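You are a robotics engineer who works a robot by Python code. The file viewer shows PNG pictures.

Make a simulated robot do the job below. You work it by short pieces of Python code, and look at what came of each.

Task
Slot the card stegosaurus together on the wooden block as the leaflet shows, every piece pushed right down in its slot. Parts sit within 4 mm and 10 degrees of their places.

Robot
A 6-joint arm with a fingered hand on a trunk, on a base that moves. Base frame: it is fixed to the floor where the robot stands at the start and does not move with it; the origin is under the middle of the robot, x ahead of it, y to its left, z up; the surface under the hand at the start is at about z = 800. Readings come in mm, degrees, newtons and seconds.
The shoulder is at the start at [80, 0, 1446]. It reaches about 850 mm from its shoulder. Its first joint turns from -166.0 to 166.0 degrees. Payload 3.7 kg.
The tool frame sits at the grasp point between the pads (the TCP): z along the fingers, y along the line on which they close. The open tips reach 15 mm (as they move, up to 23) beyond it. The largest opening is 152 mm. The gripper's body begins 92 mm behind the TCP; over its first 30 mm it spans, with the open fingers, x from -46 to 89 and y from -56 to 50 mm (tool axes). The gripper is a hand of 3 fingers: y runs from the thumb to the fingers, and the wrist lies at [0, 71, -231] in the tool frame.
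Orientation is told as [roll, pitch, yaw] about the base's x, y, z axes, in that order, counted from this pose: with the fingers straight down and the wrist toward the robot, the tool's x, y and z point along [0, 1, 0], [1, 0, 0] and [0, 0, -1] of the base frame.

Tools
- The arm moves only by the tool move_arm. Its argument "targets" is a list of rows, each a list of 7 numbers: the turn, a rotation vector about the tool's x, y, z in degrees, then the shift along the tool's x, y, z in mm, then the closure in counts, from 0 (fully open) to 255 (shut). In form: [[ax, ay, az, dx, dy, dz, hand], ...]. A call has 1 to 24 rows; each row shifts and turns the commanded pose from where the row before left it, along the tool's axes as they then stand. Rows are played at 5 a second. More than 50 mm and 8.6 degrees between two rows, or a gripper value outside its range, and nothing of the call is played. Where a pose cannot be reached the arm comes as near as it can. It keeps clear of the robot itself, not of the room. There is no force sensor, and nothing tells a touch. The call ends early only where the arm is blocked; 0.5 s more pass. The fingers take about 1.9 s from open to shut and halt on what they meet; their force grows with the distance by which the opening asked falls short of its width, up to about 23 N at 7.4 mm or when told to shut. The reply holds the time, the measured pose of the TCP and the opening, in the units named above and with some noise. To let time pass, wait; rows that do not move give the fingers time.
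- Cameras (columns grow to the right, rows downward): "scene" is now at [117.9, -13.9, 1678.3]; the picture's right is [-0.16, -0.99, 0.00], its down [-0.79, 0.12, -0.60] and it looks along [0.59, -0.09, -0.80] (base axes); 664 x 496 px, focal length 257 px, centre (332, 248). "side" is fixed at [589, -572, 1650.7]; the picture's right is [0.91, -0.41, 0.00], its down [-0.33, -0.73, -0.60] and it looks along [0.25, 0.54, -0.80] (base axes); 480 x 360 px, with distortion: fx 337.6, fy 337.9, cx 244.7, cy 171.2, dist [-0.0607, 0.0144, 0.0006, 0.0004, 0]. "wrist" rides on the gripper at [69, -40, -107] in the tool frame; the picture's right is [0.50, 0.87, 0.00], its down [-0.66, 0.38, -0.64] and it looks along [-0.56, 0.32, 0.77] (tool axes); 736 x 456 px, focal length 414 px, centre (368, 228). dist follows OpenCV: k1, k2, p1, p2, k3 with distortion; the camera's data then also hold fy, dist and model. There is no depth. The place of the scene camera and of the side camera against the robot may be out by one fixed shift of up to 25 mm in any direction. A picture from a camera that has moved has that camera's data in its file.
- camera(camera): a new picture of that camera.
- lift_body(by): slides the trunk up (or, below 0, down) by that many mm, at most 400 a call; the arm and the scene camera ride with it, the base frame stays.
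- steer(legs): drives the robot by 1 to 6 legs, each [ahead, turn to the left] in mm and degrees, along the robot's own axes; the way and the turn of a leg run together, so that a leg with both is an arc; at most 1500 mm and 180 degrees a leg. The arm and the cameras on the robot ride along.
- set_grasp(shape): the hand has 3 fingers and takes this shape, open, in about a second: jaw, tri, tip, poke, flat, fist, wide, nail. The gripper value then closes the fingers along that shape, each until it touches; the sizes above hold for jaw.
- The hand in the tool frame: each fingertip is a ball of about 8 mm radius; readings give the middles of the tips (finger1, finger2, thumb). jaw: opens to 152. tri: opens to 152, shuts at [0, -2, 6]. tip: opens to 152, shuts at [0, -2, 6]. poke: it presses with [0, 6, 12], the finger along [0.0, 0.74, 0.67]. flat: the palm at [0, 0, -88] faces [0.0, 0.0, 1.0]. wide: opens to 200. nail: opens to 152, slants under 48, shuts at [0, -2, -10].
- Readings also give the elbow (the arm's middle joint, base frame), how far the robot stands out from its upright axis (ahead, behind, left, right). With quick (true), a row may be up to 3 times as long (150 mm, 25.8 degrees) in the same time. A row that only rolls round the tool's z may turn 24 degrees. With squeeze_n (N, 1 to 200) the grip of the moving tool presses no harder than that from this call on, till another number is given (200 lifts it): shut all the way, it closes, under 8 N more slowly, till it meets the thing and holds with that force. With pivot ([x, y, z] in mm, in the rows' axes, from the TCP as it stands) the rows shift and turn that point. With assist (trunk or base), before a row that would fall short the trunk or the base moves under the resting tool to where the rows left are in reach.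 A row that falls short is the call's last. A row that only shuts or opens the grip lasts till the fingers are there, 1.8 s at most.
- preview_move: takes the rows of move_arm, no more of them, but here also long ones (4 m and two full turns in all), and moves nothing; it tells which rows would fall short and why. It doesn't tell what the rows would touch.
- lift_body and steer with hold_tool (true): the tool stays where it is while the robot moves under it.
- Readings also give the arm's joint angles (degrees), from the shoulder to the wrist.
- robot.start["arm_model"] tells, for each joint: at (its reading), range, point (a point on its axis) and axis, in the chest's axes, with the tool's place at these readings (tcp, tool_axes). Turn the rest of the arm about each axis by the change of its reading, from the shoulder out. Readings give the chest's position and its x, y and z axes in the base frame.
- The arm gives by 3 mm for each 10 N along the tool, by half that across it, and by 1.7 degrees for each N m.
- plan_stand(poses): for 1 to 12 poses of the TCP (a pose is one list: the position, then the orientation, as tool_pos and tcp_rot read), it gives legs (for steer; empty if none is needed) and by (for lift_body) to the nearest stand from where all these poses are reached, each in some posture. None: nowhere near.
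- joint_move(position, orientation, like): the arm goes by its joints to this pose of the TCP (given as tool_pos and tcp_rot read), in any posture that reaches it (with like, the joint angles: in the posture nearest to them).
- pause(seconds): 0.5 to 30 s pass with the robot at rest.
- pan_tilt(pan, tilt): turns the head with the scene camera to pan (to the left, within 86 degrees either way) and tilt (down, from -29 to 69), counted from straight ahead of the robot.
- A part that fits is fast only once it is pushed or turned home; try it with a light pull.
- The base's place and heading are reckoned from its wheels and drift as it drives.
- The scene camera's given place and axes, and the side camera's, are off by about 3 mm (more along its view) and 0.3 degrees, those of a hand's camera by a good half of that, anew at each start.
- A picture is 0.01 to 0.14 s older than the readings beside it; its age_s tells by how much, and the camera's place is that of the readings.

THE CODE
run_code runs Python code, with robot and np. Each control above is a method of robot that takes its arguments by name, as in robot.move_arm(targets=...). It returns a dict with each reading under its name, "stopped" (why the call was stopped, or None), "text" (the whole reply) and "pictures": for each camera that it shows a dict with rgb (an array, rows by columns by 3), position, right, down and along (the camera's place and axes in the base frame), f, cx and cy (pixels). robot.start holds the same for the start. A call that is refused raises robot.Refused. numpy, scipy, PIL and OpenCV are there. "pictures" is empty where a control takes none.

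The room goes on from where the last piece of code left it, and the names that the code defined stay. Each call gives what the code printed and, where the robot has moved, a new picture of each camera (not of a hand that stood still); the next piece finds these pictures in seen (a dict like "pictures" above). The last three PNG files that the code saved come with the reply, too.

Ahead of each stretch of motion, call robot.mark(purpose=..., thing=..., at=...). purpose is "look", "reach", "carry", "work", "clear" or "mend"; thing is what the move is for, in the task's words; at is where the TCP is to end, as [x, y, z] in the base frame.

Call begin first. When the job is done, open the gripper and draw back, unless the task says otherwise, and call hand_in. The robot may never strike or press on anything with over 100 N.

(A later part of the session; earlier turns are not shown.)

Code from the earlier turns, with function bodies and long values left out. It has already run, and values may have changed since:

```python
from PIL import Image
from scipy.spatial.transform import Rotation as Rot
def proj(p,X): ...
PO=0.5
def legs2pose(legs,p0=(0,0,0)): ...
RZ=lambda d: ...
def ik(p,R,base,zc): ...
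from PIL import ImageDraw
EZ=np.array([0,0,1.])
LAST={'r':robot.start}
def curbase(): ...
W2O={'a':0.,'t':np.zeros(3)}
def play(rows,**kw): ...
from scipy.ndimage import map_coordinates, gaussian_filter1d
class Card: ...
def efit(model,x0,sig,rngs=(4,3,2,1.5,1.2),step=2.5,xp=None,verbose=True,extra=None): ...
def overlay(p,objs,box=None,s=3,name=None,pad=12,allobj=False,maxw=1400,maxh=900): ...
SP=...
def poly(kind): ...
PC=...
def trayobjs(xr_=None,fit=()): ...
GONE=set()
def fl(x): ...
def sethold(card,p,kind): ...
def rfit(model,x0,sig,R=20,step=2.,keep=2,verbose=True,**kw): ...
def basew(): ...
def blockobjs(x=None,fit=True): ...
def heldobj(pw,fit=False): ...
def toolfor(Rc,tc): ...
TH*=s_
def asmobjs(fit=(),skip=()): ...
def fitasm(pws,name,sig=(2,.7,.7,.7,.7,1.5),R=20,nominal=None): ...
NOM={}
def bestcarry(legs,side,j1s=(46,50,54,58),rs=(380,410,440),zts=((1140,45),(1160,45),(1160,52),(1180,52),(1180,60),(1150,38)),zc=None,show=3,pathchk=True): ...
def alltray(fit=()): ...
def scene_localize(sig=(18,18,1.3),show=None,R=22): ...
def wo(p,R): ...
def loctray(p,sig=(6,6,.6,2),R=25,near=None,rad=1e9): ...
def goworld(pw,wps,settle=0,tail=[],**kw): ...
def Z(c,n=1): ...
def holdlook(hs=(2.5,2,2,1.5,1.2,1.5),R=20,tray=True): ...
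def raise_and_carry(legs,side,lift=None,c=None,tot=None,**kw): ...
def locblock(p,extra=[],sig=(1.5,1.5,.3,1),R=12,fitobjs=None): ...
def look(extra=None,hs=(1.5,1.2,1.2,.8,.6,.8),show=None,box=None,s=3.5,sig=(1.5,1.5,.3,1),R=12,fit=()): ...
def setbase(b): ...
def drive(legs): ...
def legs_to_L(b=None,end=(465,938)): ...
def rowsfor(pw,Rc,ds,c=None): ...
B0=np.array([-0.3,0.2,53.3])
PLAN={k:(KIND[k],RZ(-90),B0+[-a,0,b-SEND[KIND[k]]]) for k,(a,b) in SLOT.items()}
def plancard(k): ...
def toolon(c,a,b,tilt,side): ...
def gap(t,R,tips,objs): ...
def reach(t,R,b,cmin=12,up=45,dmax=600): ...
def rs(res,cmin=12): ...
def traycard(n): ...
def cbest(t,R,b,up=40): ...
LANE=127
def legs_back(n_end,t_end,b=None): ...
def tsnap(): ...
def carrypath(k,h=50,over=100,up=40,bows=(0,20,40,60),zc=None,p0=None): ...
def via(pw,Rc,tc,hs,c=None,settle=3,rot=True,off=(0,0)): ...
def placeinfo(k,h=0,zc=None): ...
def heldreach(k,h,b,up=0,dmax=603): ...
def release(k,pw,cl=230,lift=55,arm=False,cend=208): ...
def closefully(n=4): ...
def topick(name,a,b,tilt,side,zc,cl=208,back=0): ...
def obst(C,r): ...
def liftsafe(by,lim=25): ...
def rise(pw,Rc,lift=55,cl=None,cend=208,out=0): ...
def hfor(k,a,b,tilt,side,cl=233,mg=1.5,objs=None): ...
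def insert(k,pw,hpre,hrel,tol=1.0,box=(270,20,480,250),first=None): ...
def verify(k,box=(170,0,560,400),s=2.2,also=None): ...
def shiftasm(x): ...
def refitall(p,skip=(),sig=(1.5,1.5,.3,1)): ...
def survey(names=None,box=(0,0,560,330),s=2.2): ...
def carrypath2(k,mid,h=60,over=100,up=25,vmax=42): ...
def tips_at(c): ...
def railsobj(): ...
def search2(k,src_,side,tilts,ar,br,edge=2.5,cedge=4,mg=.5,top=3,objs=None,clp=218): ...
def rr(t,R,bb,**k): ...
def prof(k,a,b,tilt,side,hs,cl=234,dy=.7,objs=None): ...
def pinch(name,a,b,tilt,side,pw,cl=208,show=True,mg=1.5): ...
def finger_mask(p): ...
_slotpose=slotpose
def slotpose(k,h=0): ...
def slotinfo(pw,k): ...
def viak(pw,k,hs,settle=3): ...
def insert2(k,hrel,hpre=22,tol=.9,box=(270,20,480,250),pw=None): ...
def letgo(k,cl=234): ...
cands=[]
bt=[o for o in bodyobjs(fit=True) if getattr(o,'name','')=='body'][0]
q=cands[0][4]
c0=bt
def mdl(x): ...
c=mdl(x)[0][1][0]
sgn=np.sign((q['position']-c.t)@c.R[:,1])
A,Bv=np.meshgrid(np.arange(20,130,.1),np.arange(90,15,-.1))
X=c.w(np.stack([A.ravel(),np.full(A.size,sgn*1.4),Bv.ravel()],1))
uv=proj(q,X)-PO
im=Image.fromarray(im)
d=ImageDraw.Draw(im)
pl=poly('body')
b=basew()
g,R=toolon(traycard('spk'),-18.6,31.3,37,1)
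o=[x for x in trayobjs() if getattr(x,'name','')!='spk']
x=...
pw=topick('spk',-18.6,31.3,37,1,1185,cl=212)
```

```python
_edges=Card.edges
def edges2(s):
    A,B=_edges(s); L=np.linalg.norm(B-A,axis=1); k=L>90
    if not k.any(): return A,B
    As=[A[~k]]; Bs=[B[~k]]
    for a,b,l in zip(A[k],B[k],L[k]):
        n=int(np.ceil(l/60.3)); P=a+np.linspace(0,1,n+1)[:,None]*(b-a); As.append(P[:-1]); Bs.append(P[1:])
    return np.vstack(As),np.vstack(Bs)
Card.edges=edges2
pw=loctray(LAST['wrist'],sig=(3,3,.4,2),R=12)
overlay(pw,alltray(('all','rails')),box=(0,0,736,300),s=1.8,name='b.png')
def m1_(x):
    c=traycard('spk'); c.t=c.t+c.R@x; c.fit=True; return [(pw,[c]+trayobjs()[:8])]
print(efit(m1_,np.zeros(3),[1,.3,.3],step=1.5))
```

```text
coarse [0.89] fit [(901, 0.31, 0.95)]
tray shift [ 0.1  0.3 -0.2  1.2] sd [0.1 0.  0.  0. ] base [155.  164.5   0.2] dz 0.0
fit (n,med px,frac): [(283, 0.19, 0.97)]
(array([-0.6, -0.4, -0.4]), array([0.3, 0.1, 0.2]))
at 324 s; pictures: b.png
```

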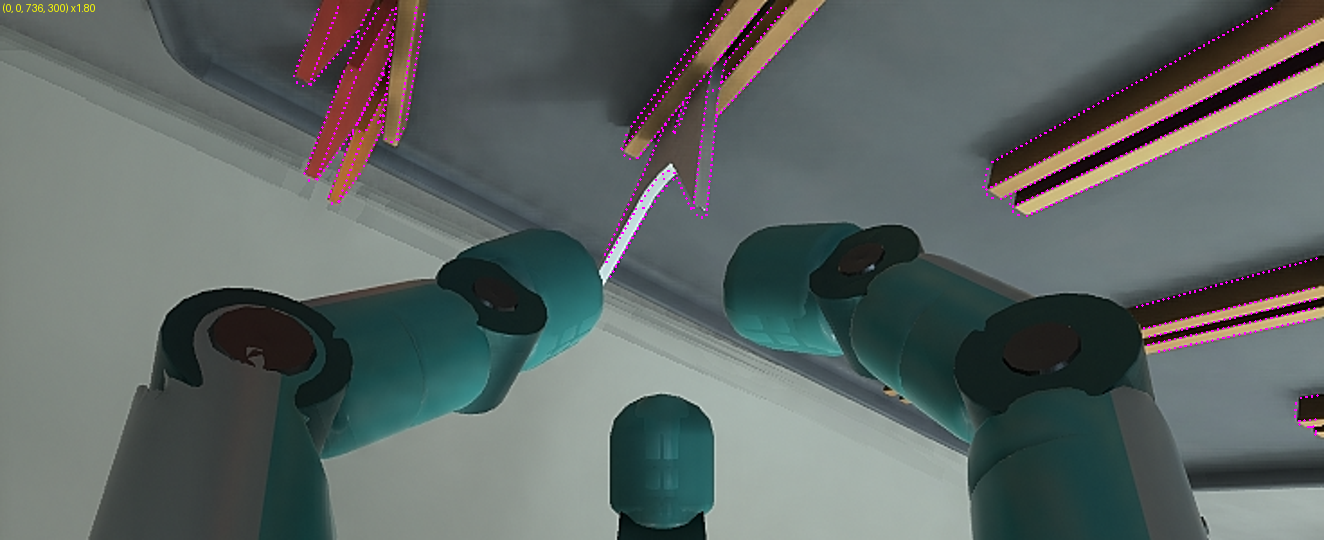

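```python
def pinch(name,a,b,tilt,side,pw,cl=208,show=True,mg=1.5):
    c=traycard(name); g,R=toolon(c,a,b,tilt,side); others=[o for o in trayobjs() if getattr(o,'name',None)!=name]
    for i,o in enumerate(others): o.name=getattr(o,'name',None) or 'rail%d'%i; o.fit=False
    gp=gap(g,R,tips_at(cl),others); k=min(gp,key=gp.get); print('nearest',k,gp[k]); assert gp[k]>mg
    lift=max(0,4.5-gp[k]); t0=pw['tool'][0]; mid=g+(t0-g)*0.6; mid=mid-c.R[:,1]*((mid-g)@c.R[:,1])
    goworld(pw,[(mid,R,cl),(g+EZ*lift,R,cl)],vmax=18,settle=3)
    p=tsnap(); p['want']=PC[name][0]; p.pop('fmask2',None); pw=loctray(p,sig=(2,2,.3,2),R=10)
    def m_(x): return [(pw,[Card(c.poly,TH,c.R,c.t+c.R@x)]+others)]
    x,sd=efit(m_,np.zeros(3),[.8,.5,.5],step=1.5,rngs=(2.5,1.5,1.2),verbose=False); print('piece',x,efit.info)
    if efit.info[0] and efit.info[0][2]>.85: c.t=c.t+c.R@x; g=g+c.R@x
    t0,R0=pw['tool']; e=R0.T@(g-t0); print('err',e,Rot.from_matrix(R0.T@R).as_rotvec(degrees=True))
    assert np.abs(e).max()<6
    pq=dict(pw); pq['tool']=(g,R0); sethold(c,pq,PC[name][0]); GONE.add(name)
    play([[0,0,0]+fl(e)+[max(cl+6,218)]]+Z(max(cl+6,218))+Z(253)+Z(253,2)); print(LAST['r']['fingertips']); closefully(2)
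    pw=holdlook(hs=(3,2.5,2.5,1.5,1.5,1.5)); print(LAST['r']['fingertips'])
    if show: overlay(pw,alltray()+[heldobj(pw,True)],box=(280,70,470,290),s=4,name='a.png')
    return pw
print(ik(*wo(*toolon(traycard('spk'),-18.6,31.3,37,1)),*curbase())[1])
pw=pinch('spk',-18.6,31.3,37,1,pw,cl=212)
```

```text
600.2168791916993
nearest rail4 6.0
coarse [0.79] fit [(1232, 0.35, 0.87)]
tray shift [-1.1  0.5 -0.  -0.2] sd [0. 0. 0. 0.] base [156.3 164.    0.2] dz -0.1
piece [ 1.2 -0.6 -0.6] [(381, 0.2, 0.93)]
err [ 0.1 -0.   0.1] [ 0.1  0.3 -0.2]
[[5.7, 3.0, 4.7], [-5.9, 4.4, 5.2], [0.7, -10.4, 4.9]]
held fit [(161, 0.25, 0.96)] q 0.96 change [-3.1 -0.1  1.  -0.9  1.5 -0.5] | pinch in card [-17.7  -1.5  31.7], normal in tool [0.05, 0.998, 0.034], tilt -37.2
[[5.7, 3.0, 4.7], [-5.9, 4.4, 5.2], [0.7, -10.4, 4.9]]
at 328 s; pictures: scene, wrist, side, a.png
```

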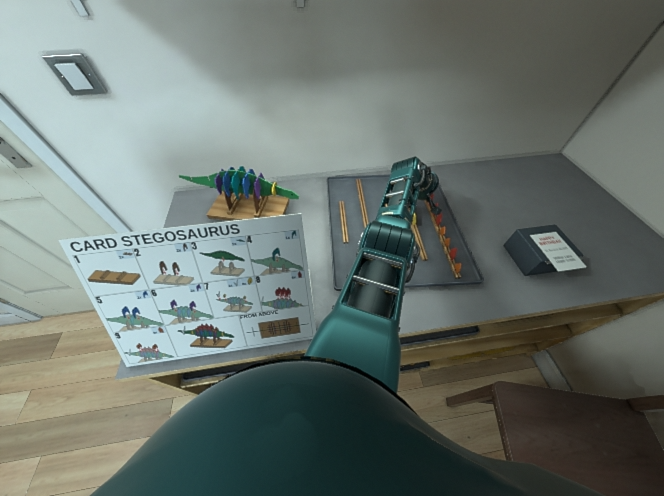

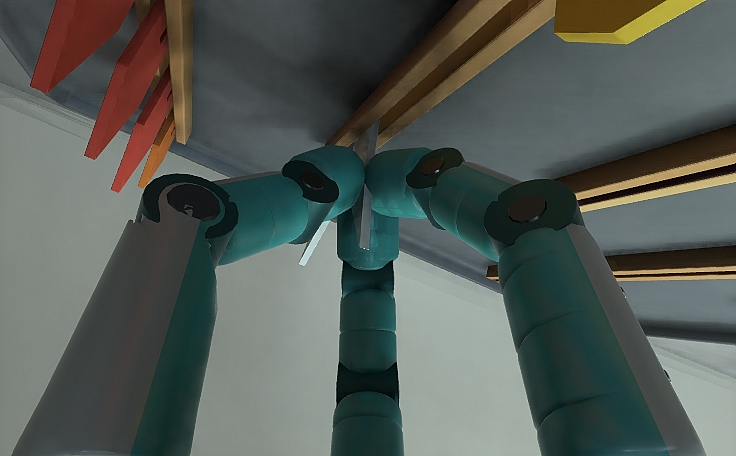

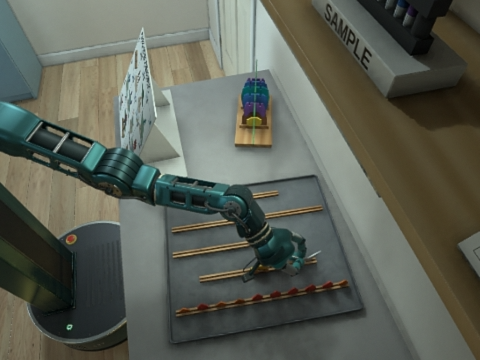

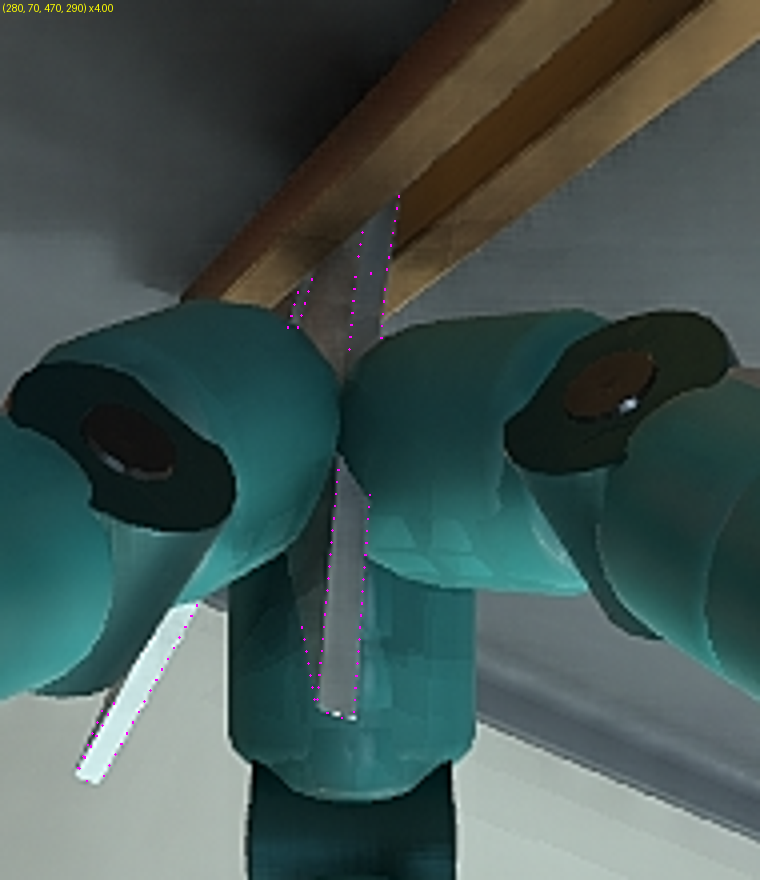

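```python
K='spk'; Rc,tc=slotpose(K); robot.mark(purpose='carry',thing='white tail spikes',at=fl(toolfor(Rc,tc)[0]))
liftsafe(1447-curbase()[1]); pw=holdlook(hs=(4,4,4,1.5,1.5,1.5)); print(LAST['r']['fingertips'])
overlay(pw,alltray()+[heldobj(pw,True)],box=(280,70,470,290),s=4,name='a.png')
def legs_out(end=(465,938)):
    b=basew(); tu=90-b[2]; r_=(b[0]-LANE)/(1-np.sin(np.radians(b[2]))); l0=[-r_*np.radians(tu),tu]; b1=np.array(legs2pose([l0],b)); return [fl(l0)]+legs_to_L(b1,end)
legs=legs_out(); print(legs,legs2pose(legs,basew()))
bc=bestcarry(legs,1,j1s=(38,46,54,62),rs=(350,380,410),zts=((1140,37),(1160,37),(1180,37),(1160,50)),show=5)
```

```text
trunk 1186 by 261 {'leaf': 96, 'wall': 124, 'shelf': 73, 'handle': 841, 'table': 88}
held fit [(208, 0.24, 0.96)] q 0.96 change [-0.3  0.   0.2  1.1  0.3 -0.3] | pinch in card [-18.8  -1.8  32. ], normal in tool [0.057, 0.998, 0.036], tilt -37.2
[[5.7, 3.0, 4.7], [-5.9, 4.4, 5.2], [0.7, -10.4, 4.9]]
[[-47.83528866386592, 89.76427548921133], [467.84757633740276, 0.0], [530.929158456675, -90.0]] (np.float64(465.0), np.float64(938.0), np.float64(0.0))
(70, 62, 350, 1180, 37, {'leaf': 70, 'wall': 267, 'shelf': 79, 'handle': 239, 'table': 274, 'cab': 303, 'chair': 462})
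(67, 62, 380, 1160, 50, {'leaf': 67, 'wall': 211, 'shelf': 78, 'handle': 186, 'table': 260, 'cab': 303, 'chair': 462})
(66, 62, 410, 1160, 50, {'leaf': 67, 'wall': 184, 'shelf': 66, 'handle': 159, 'table': 268, 'cab': 303, 'chair': 462})
(63, 62, 380, 1180, 37, {'leaf': 72, 'wall': 240, 'shelf': 63, 'handle': 214, 'table': 282, 'cab': 303, 'chair': 462})
(61, 62, 350, 1160, 50, {'leaf': 61, 'wall': 238, 'shelf': 93, 'handle': 210, 'table': 254, 'cab': 303, 'chair': 462})
at 331 s; pictures: scene, wrist, side, a.png
```

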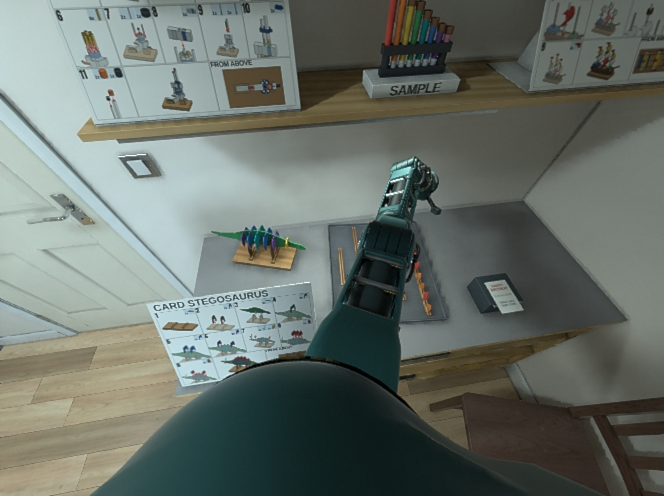

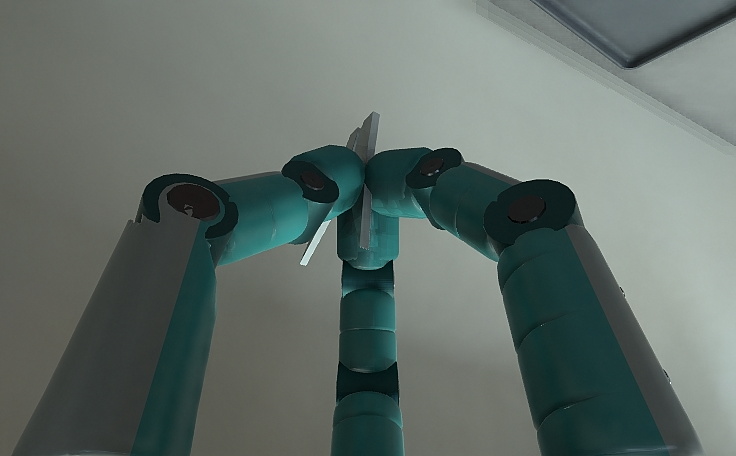

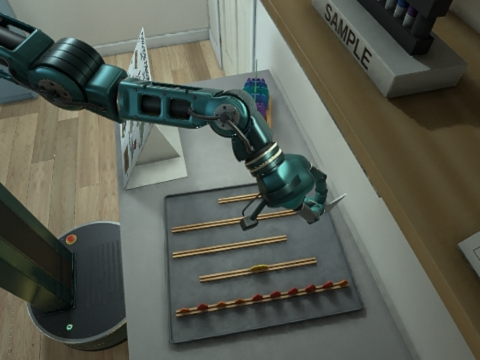

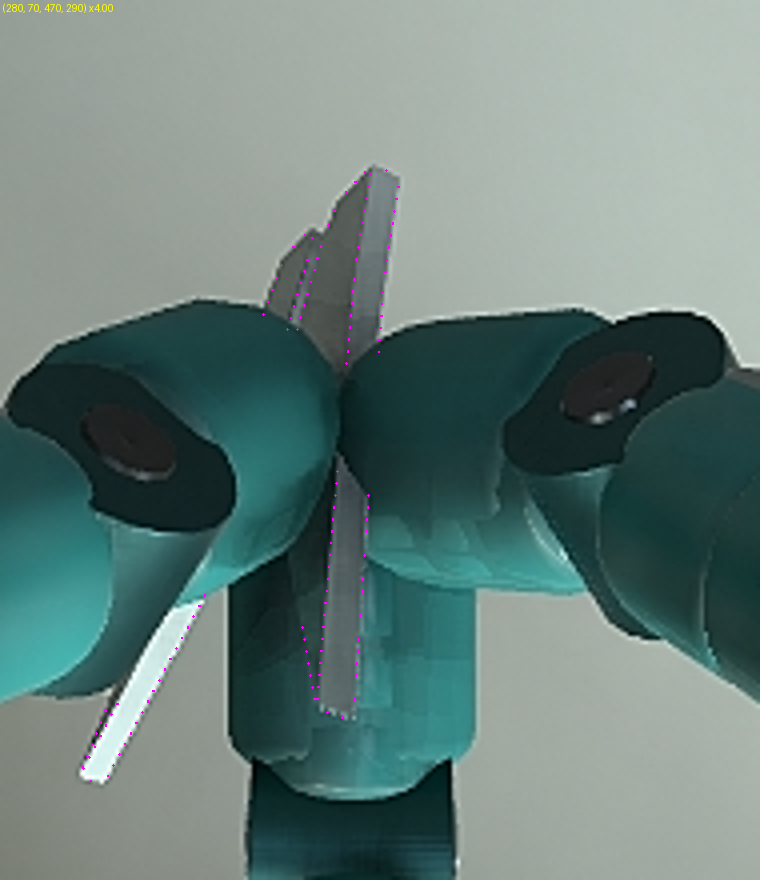

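```python
raise_and_carry(legs,1,lift=0,j1s=(62,),rs=(380,),zts=((1180,37),))
ok=drive(legs); print(ok)
scene_localize(show='a.png'); print(basew())
pw=holdlook(hs=(3,3,3,1,1,1),tray=False)
```

```text
(63, 62, 380, 1180, 37, {'leaf': 72, 'wall': 240, 'shelf': 63, 'handle': 214, 'table': 282, 'cab': 303, 'chair': 462})
to carry {'leaf': 209, 'wall': 137, 'shelf': 79, 'handle': 865, 'table': 293} bow 0 rows 13
odometry [482.4 933.9  -3.2] taken [473.5 936.2  -1.6]
True
coarse [0.81, 0.69] fit [(623, 0.41, 0.89)]
localize [-26.6   6.6   1.3] [0.2 0.3 0. ] q 0.89
base [508.1 936.6  -2.9]
[508.1 936.6  -2.9]
held fit [(196, 0.19, 0.94)] q 0.94 change [ 0.2 -0.9 -0.7 -0.7 -0.4  0.6] | pinch in card [-18.1  -1.4  31.3], normal in tool [0.045, 0.998, 0.04], tilt -36.3
at 346 s; pictures: scene, wrist, side, a.png
```

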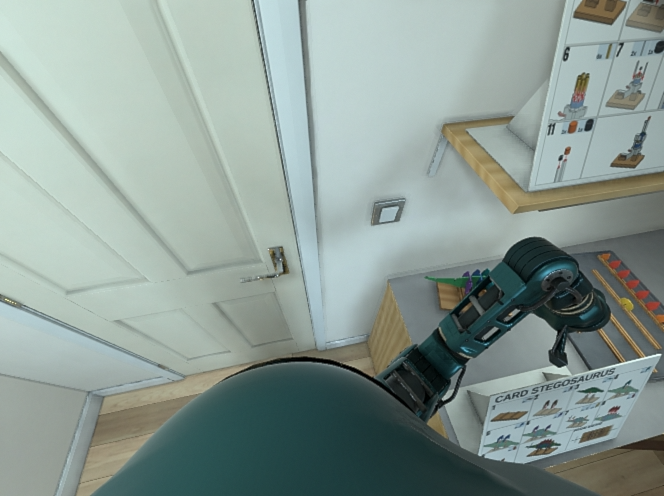

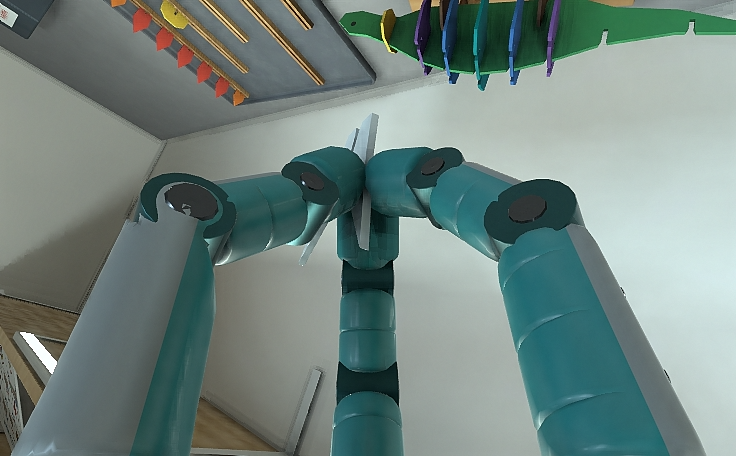

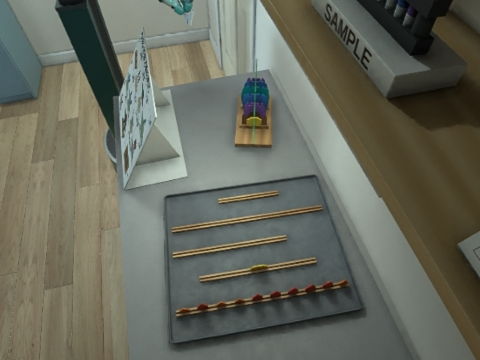

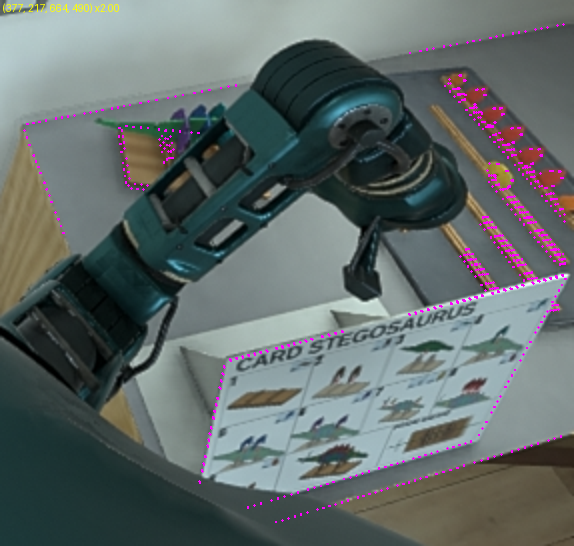

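```python
setbase(basew()-[9,9,0])
p=LAST['wrist']; pw=locblock(p,asmobjs(('all',))+alltray(('all','rails')),sig=(8,8,1,2),R=22); print(basew())
overlay(pw,blockobjs()+asmobjs(('all',)),box=(330,0,736,110),s=3.4,name='a.png')
for h in (0,4): placeinfo(K,h)
cp=carrypath(K,h=48,over=75,up=0,bows=(0,20))
```

```text
block fit [(1755, 0.35, 0.95)] shift [-1.9 -2.  -0.   2.8 -0.2  0.2]
[500.7 929.8  -2.9]
h 0 reach 538 [  50.   23.    0.   69.  -20.  -46. -102.] {'leaf': 148, 'wall': 82, 'shelf': 210, 'handle': 207, 'table': 148} open {'body': 3.1} shut {'body': 5.1}
h 4 reach 536 [  50.   23.    0.   70.  -19.  -47. -102.] {'leaf': 149, 'wall': 82, 'shelf': 206, 'handle': 207, 'table': 152} open {'body': 6.6} shut {'body': 7.4}
0 {'leaf': 111, 'wall': 59, 'shelf': 29, 'handle': 209, 'table': 196, 'model': 42, 'held': 63, 'd': 511} 9
20 {'leaf': 114, 'wall': 59, 'shelf': 20, 'handle': 209, 'table': 196, 'model': 42, 'held': 69, 'd': 511} 9
at 346 s; pictures: a.png
```

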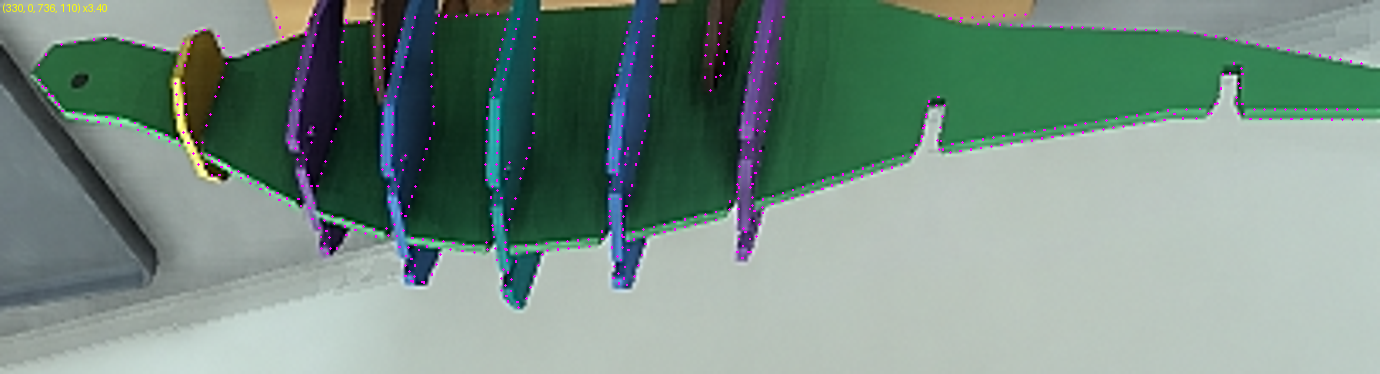

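```python
cp=carrypath(K,h=48,over=70,up=0,bows=(-40,-20))
c0=[c for c in cp if c[0]>35 and c[3]['held']>15 and c[3]['model']>15][0]
play(c0[2]+Z(253,3))
pw=look(fit=('all',),sig=(5,5,.5,3),hs=(2,2,2,1,1,1),R=20,show='a.png',box=(100,0,736,330),s=2.1); m,r=slotinfo(pw,K); print(basew())
```

```text
-40 {'leaf': 85, 'wall': 59, 'shelf': 38, 'handle': 209, 'table': 196, 'model': 42, 'held': 47, 'd': 511} 9
-20 {'leaf': 97, 'wall': 59, 'shelf': 35, 'handle': 209, 'table': 196, 'model': 42, 'held': 54, 'd': 511} 9
block fit [(509, 0.16, 0.95)] shift [ 0.  -0.  -0.4 -1.7  0.  -0. ]
held fit [(194, 0.2, 0.95)] q 0.95 change [ 0.5 -0.5 -0.1 -0.7 -0.3  0.3] | pinch in card [-17.5  -1.1  31.1], normal in tool [0.039, 0.999, 0.034], tilt -35.8
spk at slot (along,across,height) [-3.1 -0.4 49.3] rot [ 0.3 -0.2  0.2]
[496.4 926.9  -2.5]
at 348 s; pictures: scene, wrist, side, a.png
```

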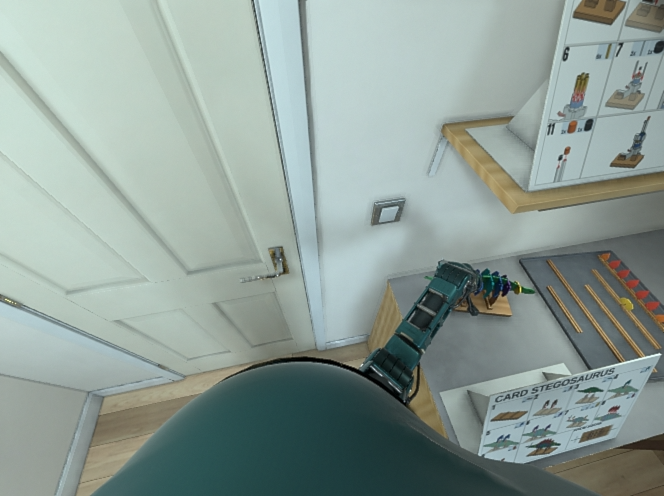

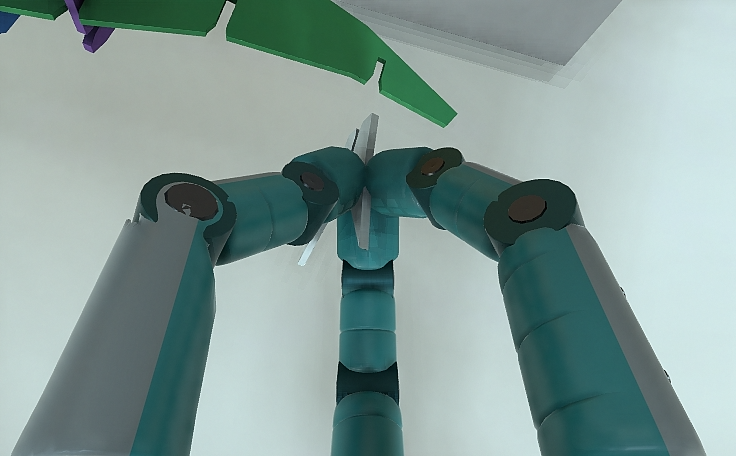

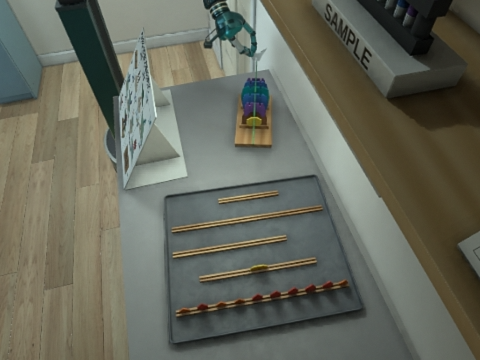

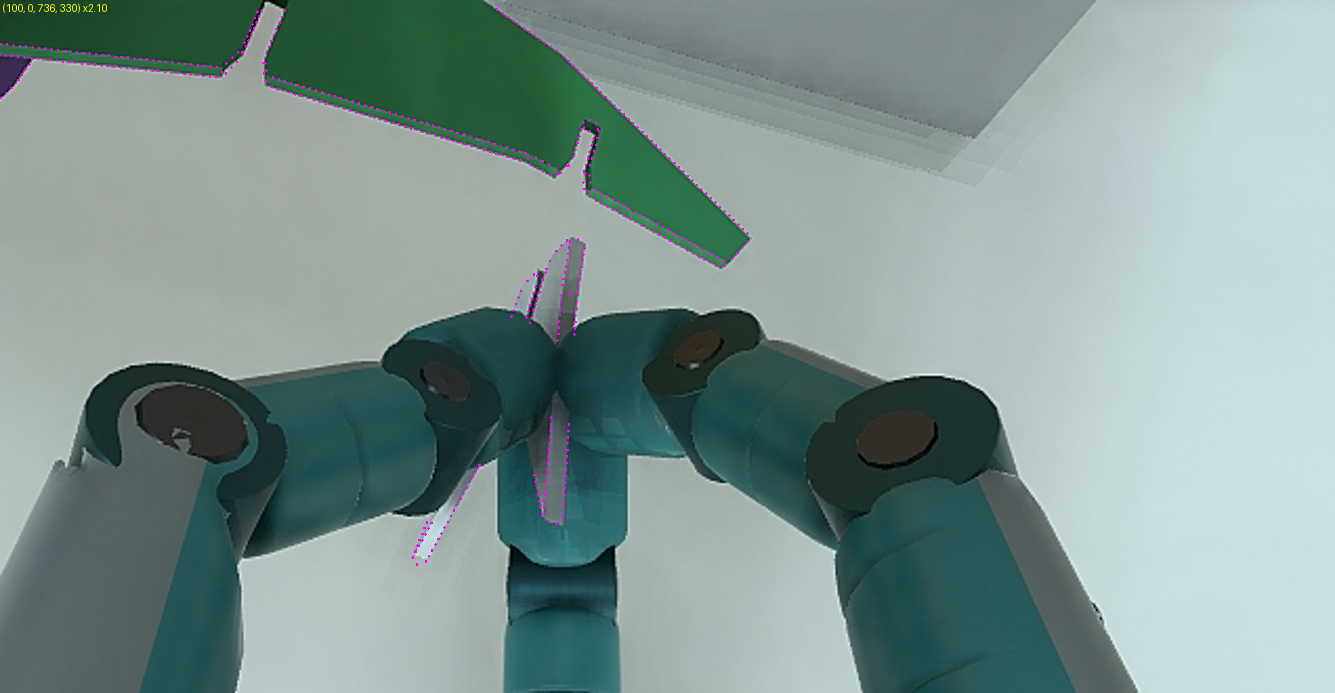

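```python
viak(pw,K,[46,40,32])
pw=look(fit=('all',),hs=(1,1,1,.4,.4,.4),sig=(1.5,1.5,.4,1),show='a.png',box=(280,40,470,290),s=3.6); m,r=slotinfo(pw,K)
```

```text
block fit [(537, 0.17, 0.91)] shift [ 0.4 -1.4 -0.1 -0.9  0.1 -0. ]
held fit [(191, 0.18, 0.94)] q 0.94 change [-0.   0.  -0.1 -0.1 -0.   0. ] | pinch in card [-17.4  -1.1  31. ], normal in tool [0.039, 0.999, 0.035], tilt -35.8
spk at slot (along,across,height) [-0.3 -0.6 33. ] rot [ 0.2 -0.3  0.2]
at 350 s; pictures: scene, wrist, side, a.png
```

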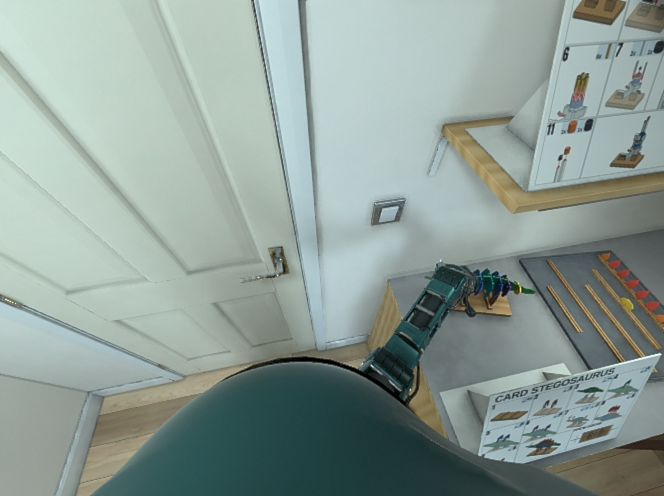

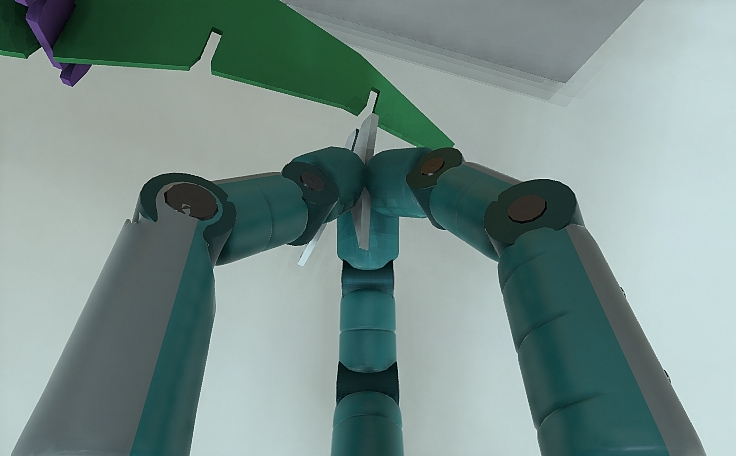

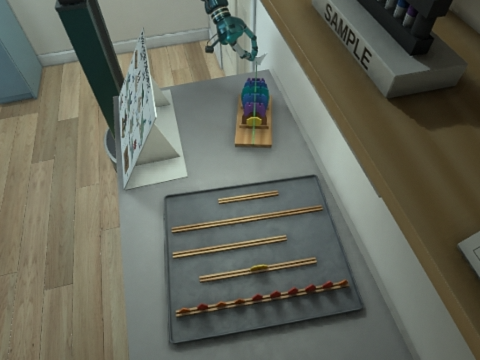

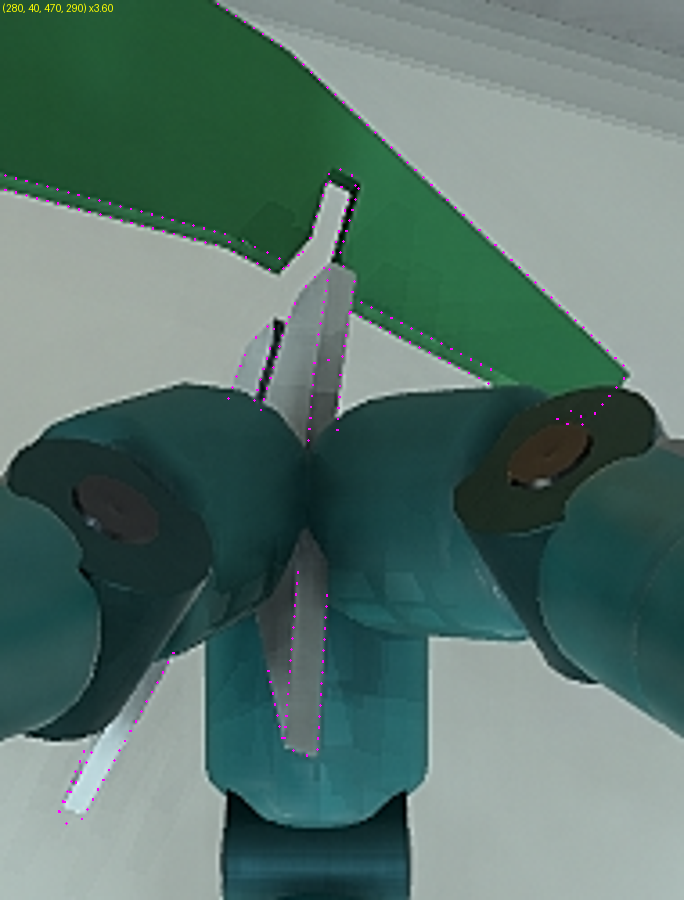

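```python
Rc,tc=_slotpose(K)
play(rowsfor(pw,Rc,[(-.2,-m[1]*.8,-2),(0,0,-3.5),(0,0,-3.5),(0,0,-4)])+Z(253,3))
pw=look(fit=('all',),hs=(1,1,1,.4,.4,.4),sig=(1.5,1.5,.4,1),show='a.png',box=(280,40,470,290),s=3.6); m,r=slotinfo(pw,K)
```

```text
block fit [(498, 0.19, 0.89)] shift [ 0.5  1.4  0.1  1.9  0.1 -0. ]
held fit [(173, 0.17, 0.94)] q 0.94 change [-0.  -0.2 -0.  -0.1 -0.1  0. ] | pinch in card [-17.3  -1.   31. ], normal in tool [0.039, 0.999, 0.036], tilt -35.6
spk at slot (along,across,height) [ 0.2 -0.9 19.1] rot [ 0.2 -0.5  0.1]
at 352 s; pictures: scene, wrist, side, a.png
```

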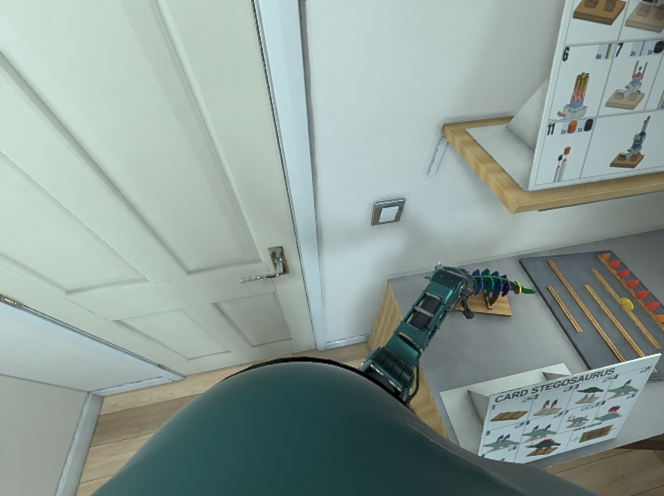

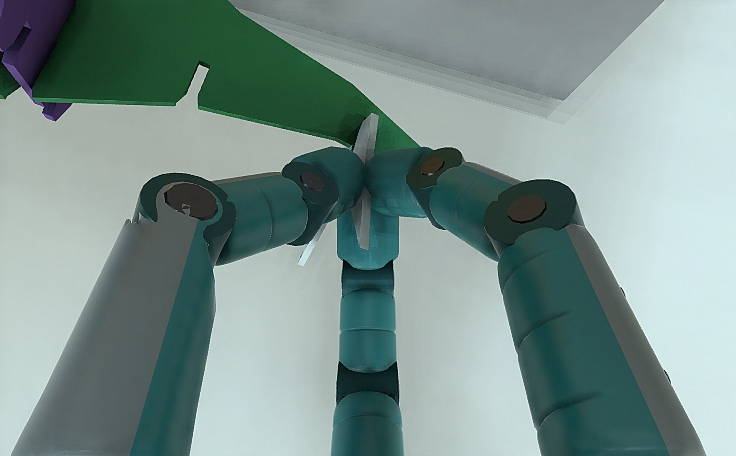

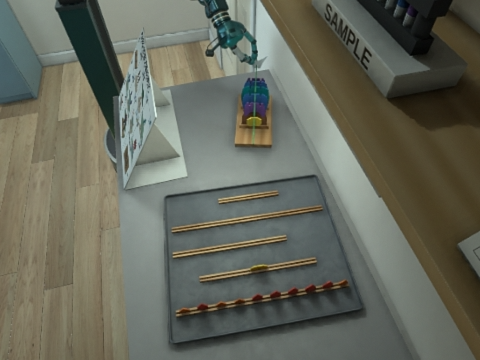

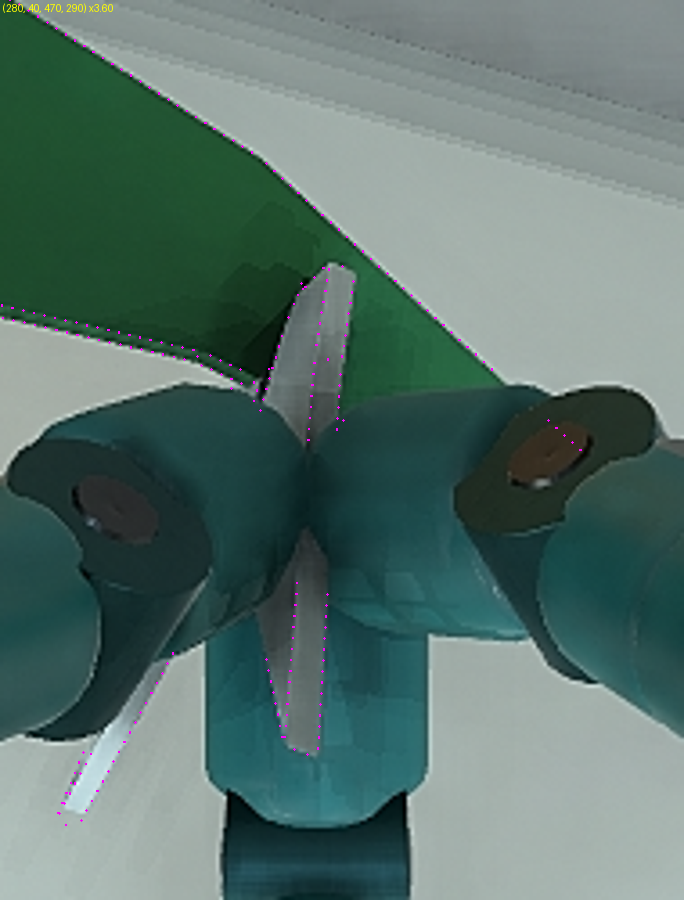

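```python
play(rowsfor(pw,Rc,[(0,-m[1]*.9,-1),(0,0,-2.5),(0,0,-3),(0,0,-3)])+Z(253,3))
h0=m[2]; pw=look(fit=('all',),hs=(1,1,1,.4,.4,.4),sig=(1.5,1.5,.4,1)); m,r=slotinfo(pw,K)
assert m[2]<h0-8 and abs(m[1])<1
robot.mark(purpose='work',thing='white tail spikes',at=fl(toolfor(Rc,tc)[0]))
play(rowsfor(pw,Rc,[(0,-m[1]*.6,-(m[2]-1.5)/2),(0,0,-(m[2]-1.5)/2)])+Z(253,3))
pw=look(fit=('all',),hs=(1,1,1,.4,.4,.4),sig=(1.5,1.5,.4,1),show='a.png',box=(200,20,470,290),s=3.2); m,r=slotinfo(pw,K)
print(gap(*pw['tool'],tips_at(230),asmobjs()))
```

```text
block fit [(433, 0.17, 0.93)] shift [ 0.5  1.7  0.1 -1.4  0.1 -0. ]
held fit [(167, 0.17, 0.93)] q 0.93 change [ 0.1 -0.1 -0.  -0.1 -0.  -0. ] | pinch in card [-17.2  -1.   31. ], normal in tool [0.038, 0.999, 0.034], tilt -35.5
spk at slot (along,across,height) [-0.2  0.1  9.4] rot [ 0.4 -0.4  0. ]
block fit [(418, 0.15, 0.91)] shift [ 0.1 -1.7  0.3  1.2  0.2 -0.1]
held fit [(173, 0.17, 0.95)] q 0.95 change [ 0.1  0.2 -0.1 -0.   0.   0. ] | pinch in card [-17.2  -1.   30.9], normal in tool [0.035, 0.999, 0.034], tilt -35.8
spk at slot (along,across,height) [0.1 0.  2.1] rot [ 0.5 -0.4 -0.5]
{'legT': 76.1, 'legH': 154.4, 'body': 4.0, 'teal': 99.0, 'blueT': 71.3, 'blueH': 129.0, 'purH': 160.6, 'purT': 46.4, 'yelH': 209.1}
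at 355 s; pictures: scene, wrist, side, a.png
```

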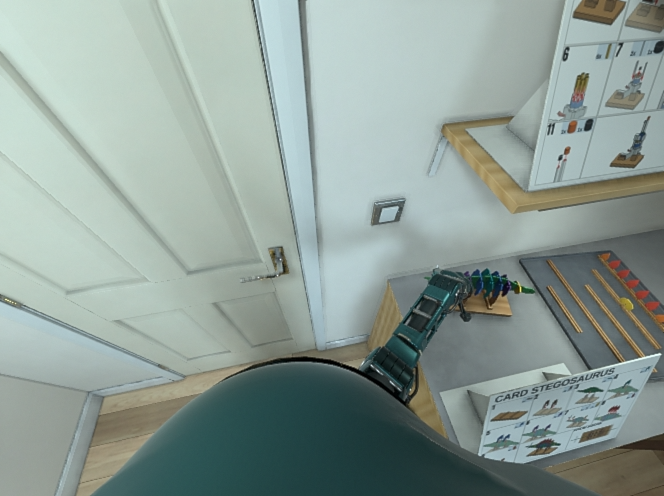

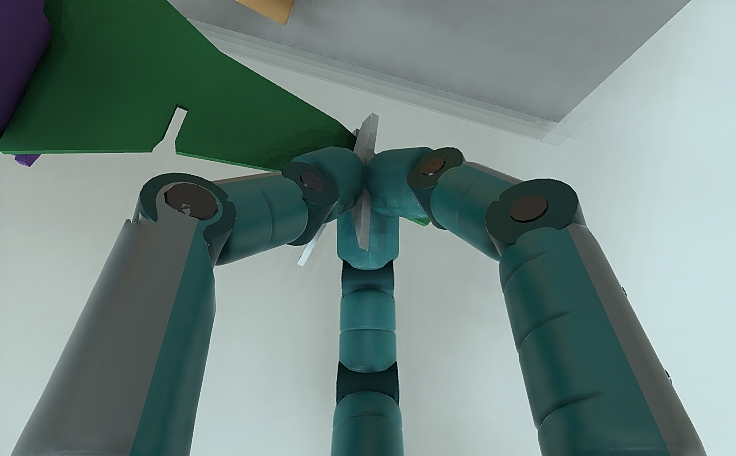

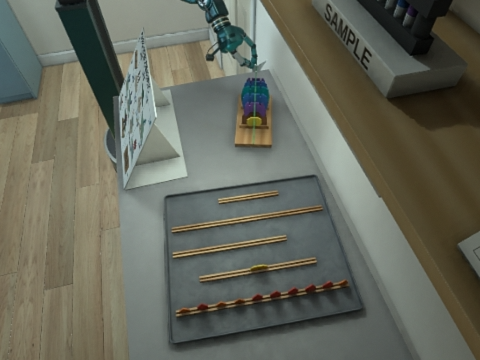

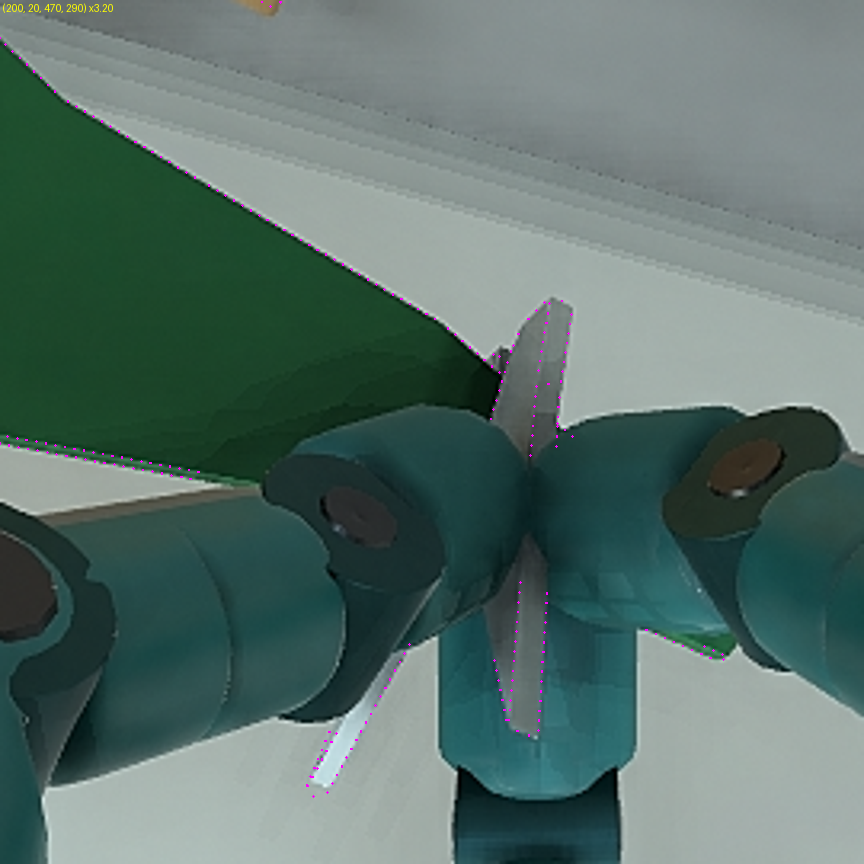

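```python
letgo(K,cl=226); pw=verify(K,box=(200,20,470,290),s=3.2)
rise(pw,Rc,lift=55)
p=tsnap(); pw=locblock(p,asmobjs(('all',),skip=(K,)),sig=(2,2,.4,1.5),R=12); fitasm([pw],K,sig=(1.5,1.5,2,.4,.4,1.5),R=8)
overlay(pw,blockobjs()+asmobjs(('all',)),box=(100,0,600,260),s=2.6,name='b.png')
```

```text
open [[14.0, 7.8, 6.2], [-13.9, 8.6, 6.6], [0.5, -17.2, 5.8]]
block fit [(416, 0.12, 0.86)] shift [-0.2  0.2 -0.8 -0.4 -0.   0. ]
refit [(426, 0.11, 0.91)] [ 0.3  0.9 -0.4  0.4  0.3  0.3 -1.1  0.6  0.2] body at [-2.  -0.2 53.5]
coarse [0.86] fit [(262, 0.18, 0.94)]
spk change [ 0.6 -1.3  1.5 -0.4  0.1  2.4] sd [0.1 0.2 0.1 0.4 0.1 0.2] -> at [157.7   0.   70.4] rot [ 0.7 -1.   1.4] off [-1.6 -0.2  3.1]
block fit [(312, 0.15, 0.91)] shift [-0.4 -0.4  0.4 -1.6  0.   0.1]
coarse [0.83] fit [(235, 0.18, 0.94)]
spk change [-0.4  0.6 -0.4  0.   0.2  0.1] sd [0.1 0.2 0.1 0.4 0.1 0.4] -> at [157.8   0.   70.5] rot [ 0.3 -0.4  1. ] off [-1.5 -0.2  3.2]
at 358 s; pictures: scene, wrist, side, a.png, b.png
```

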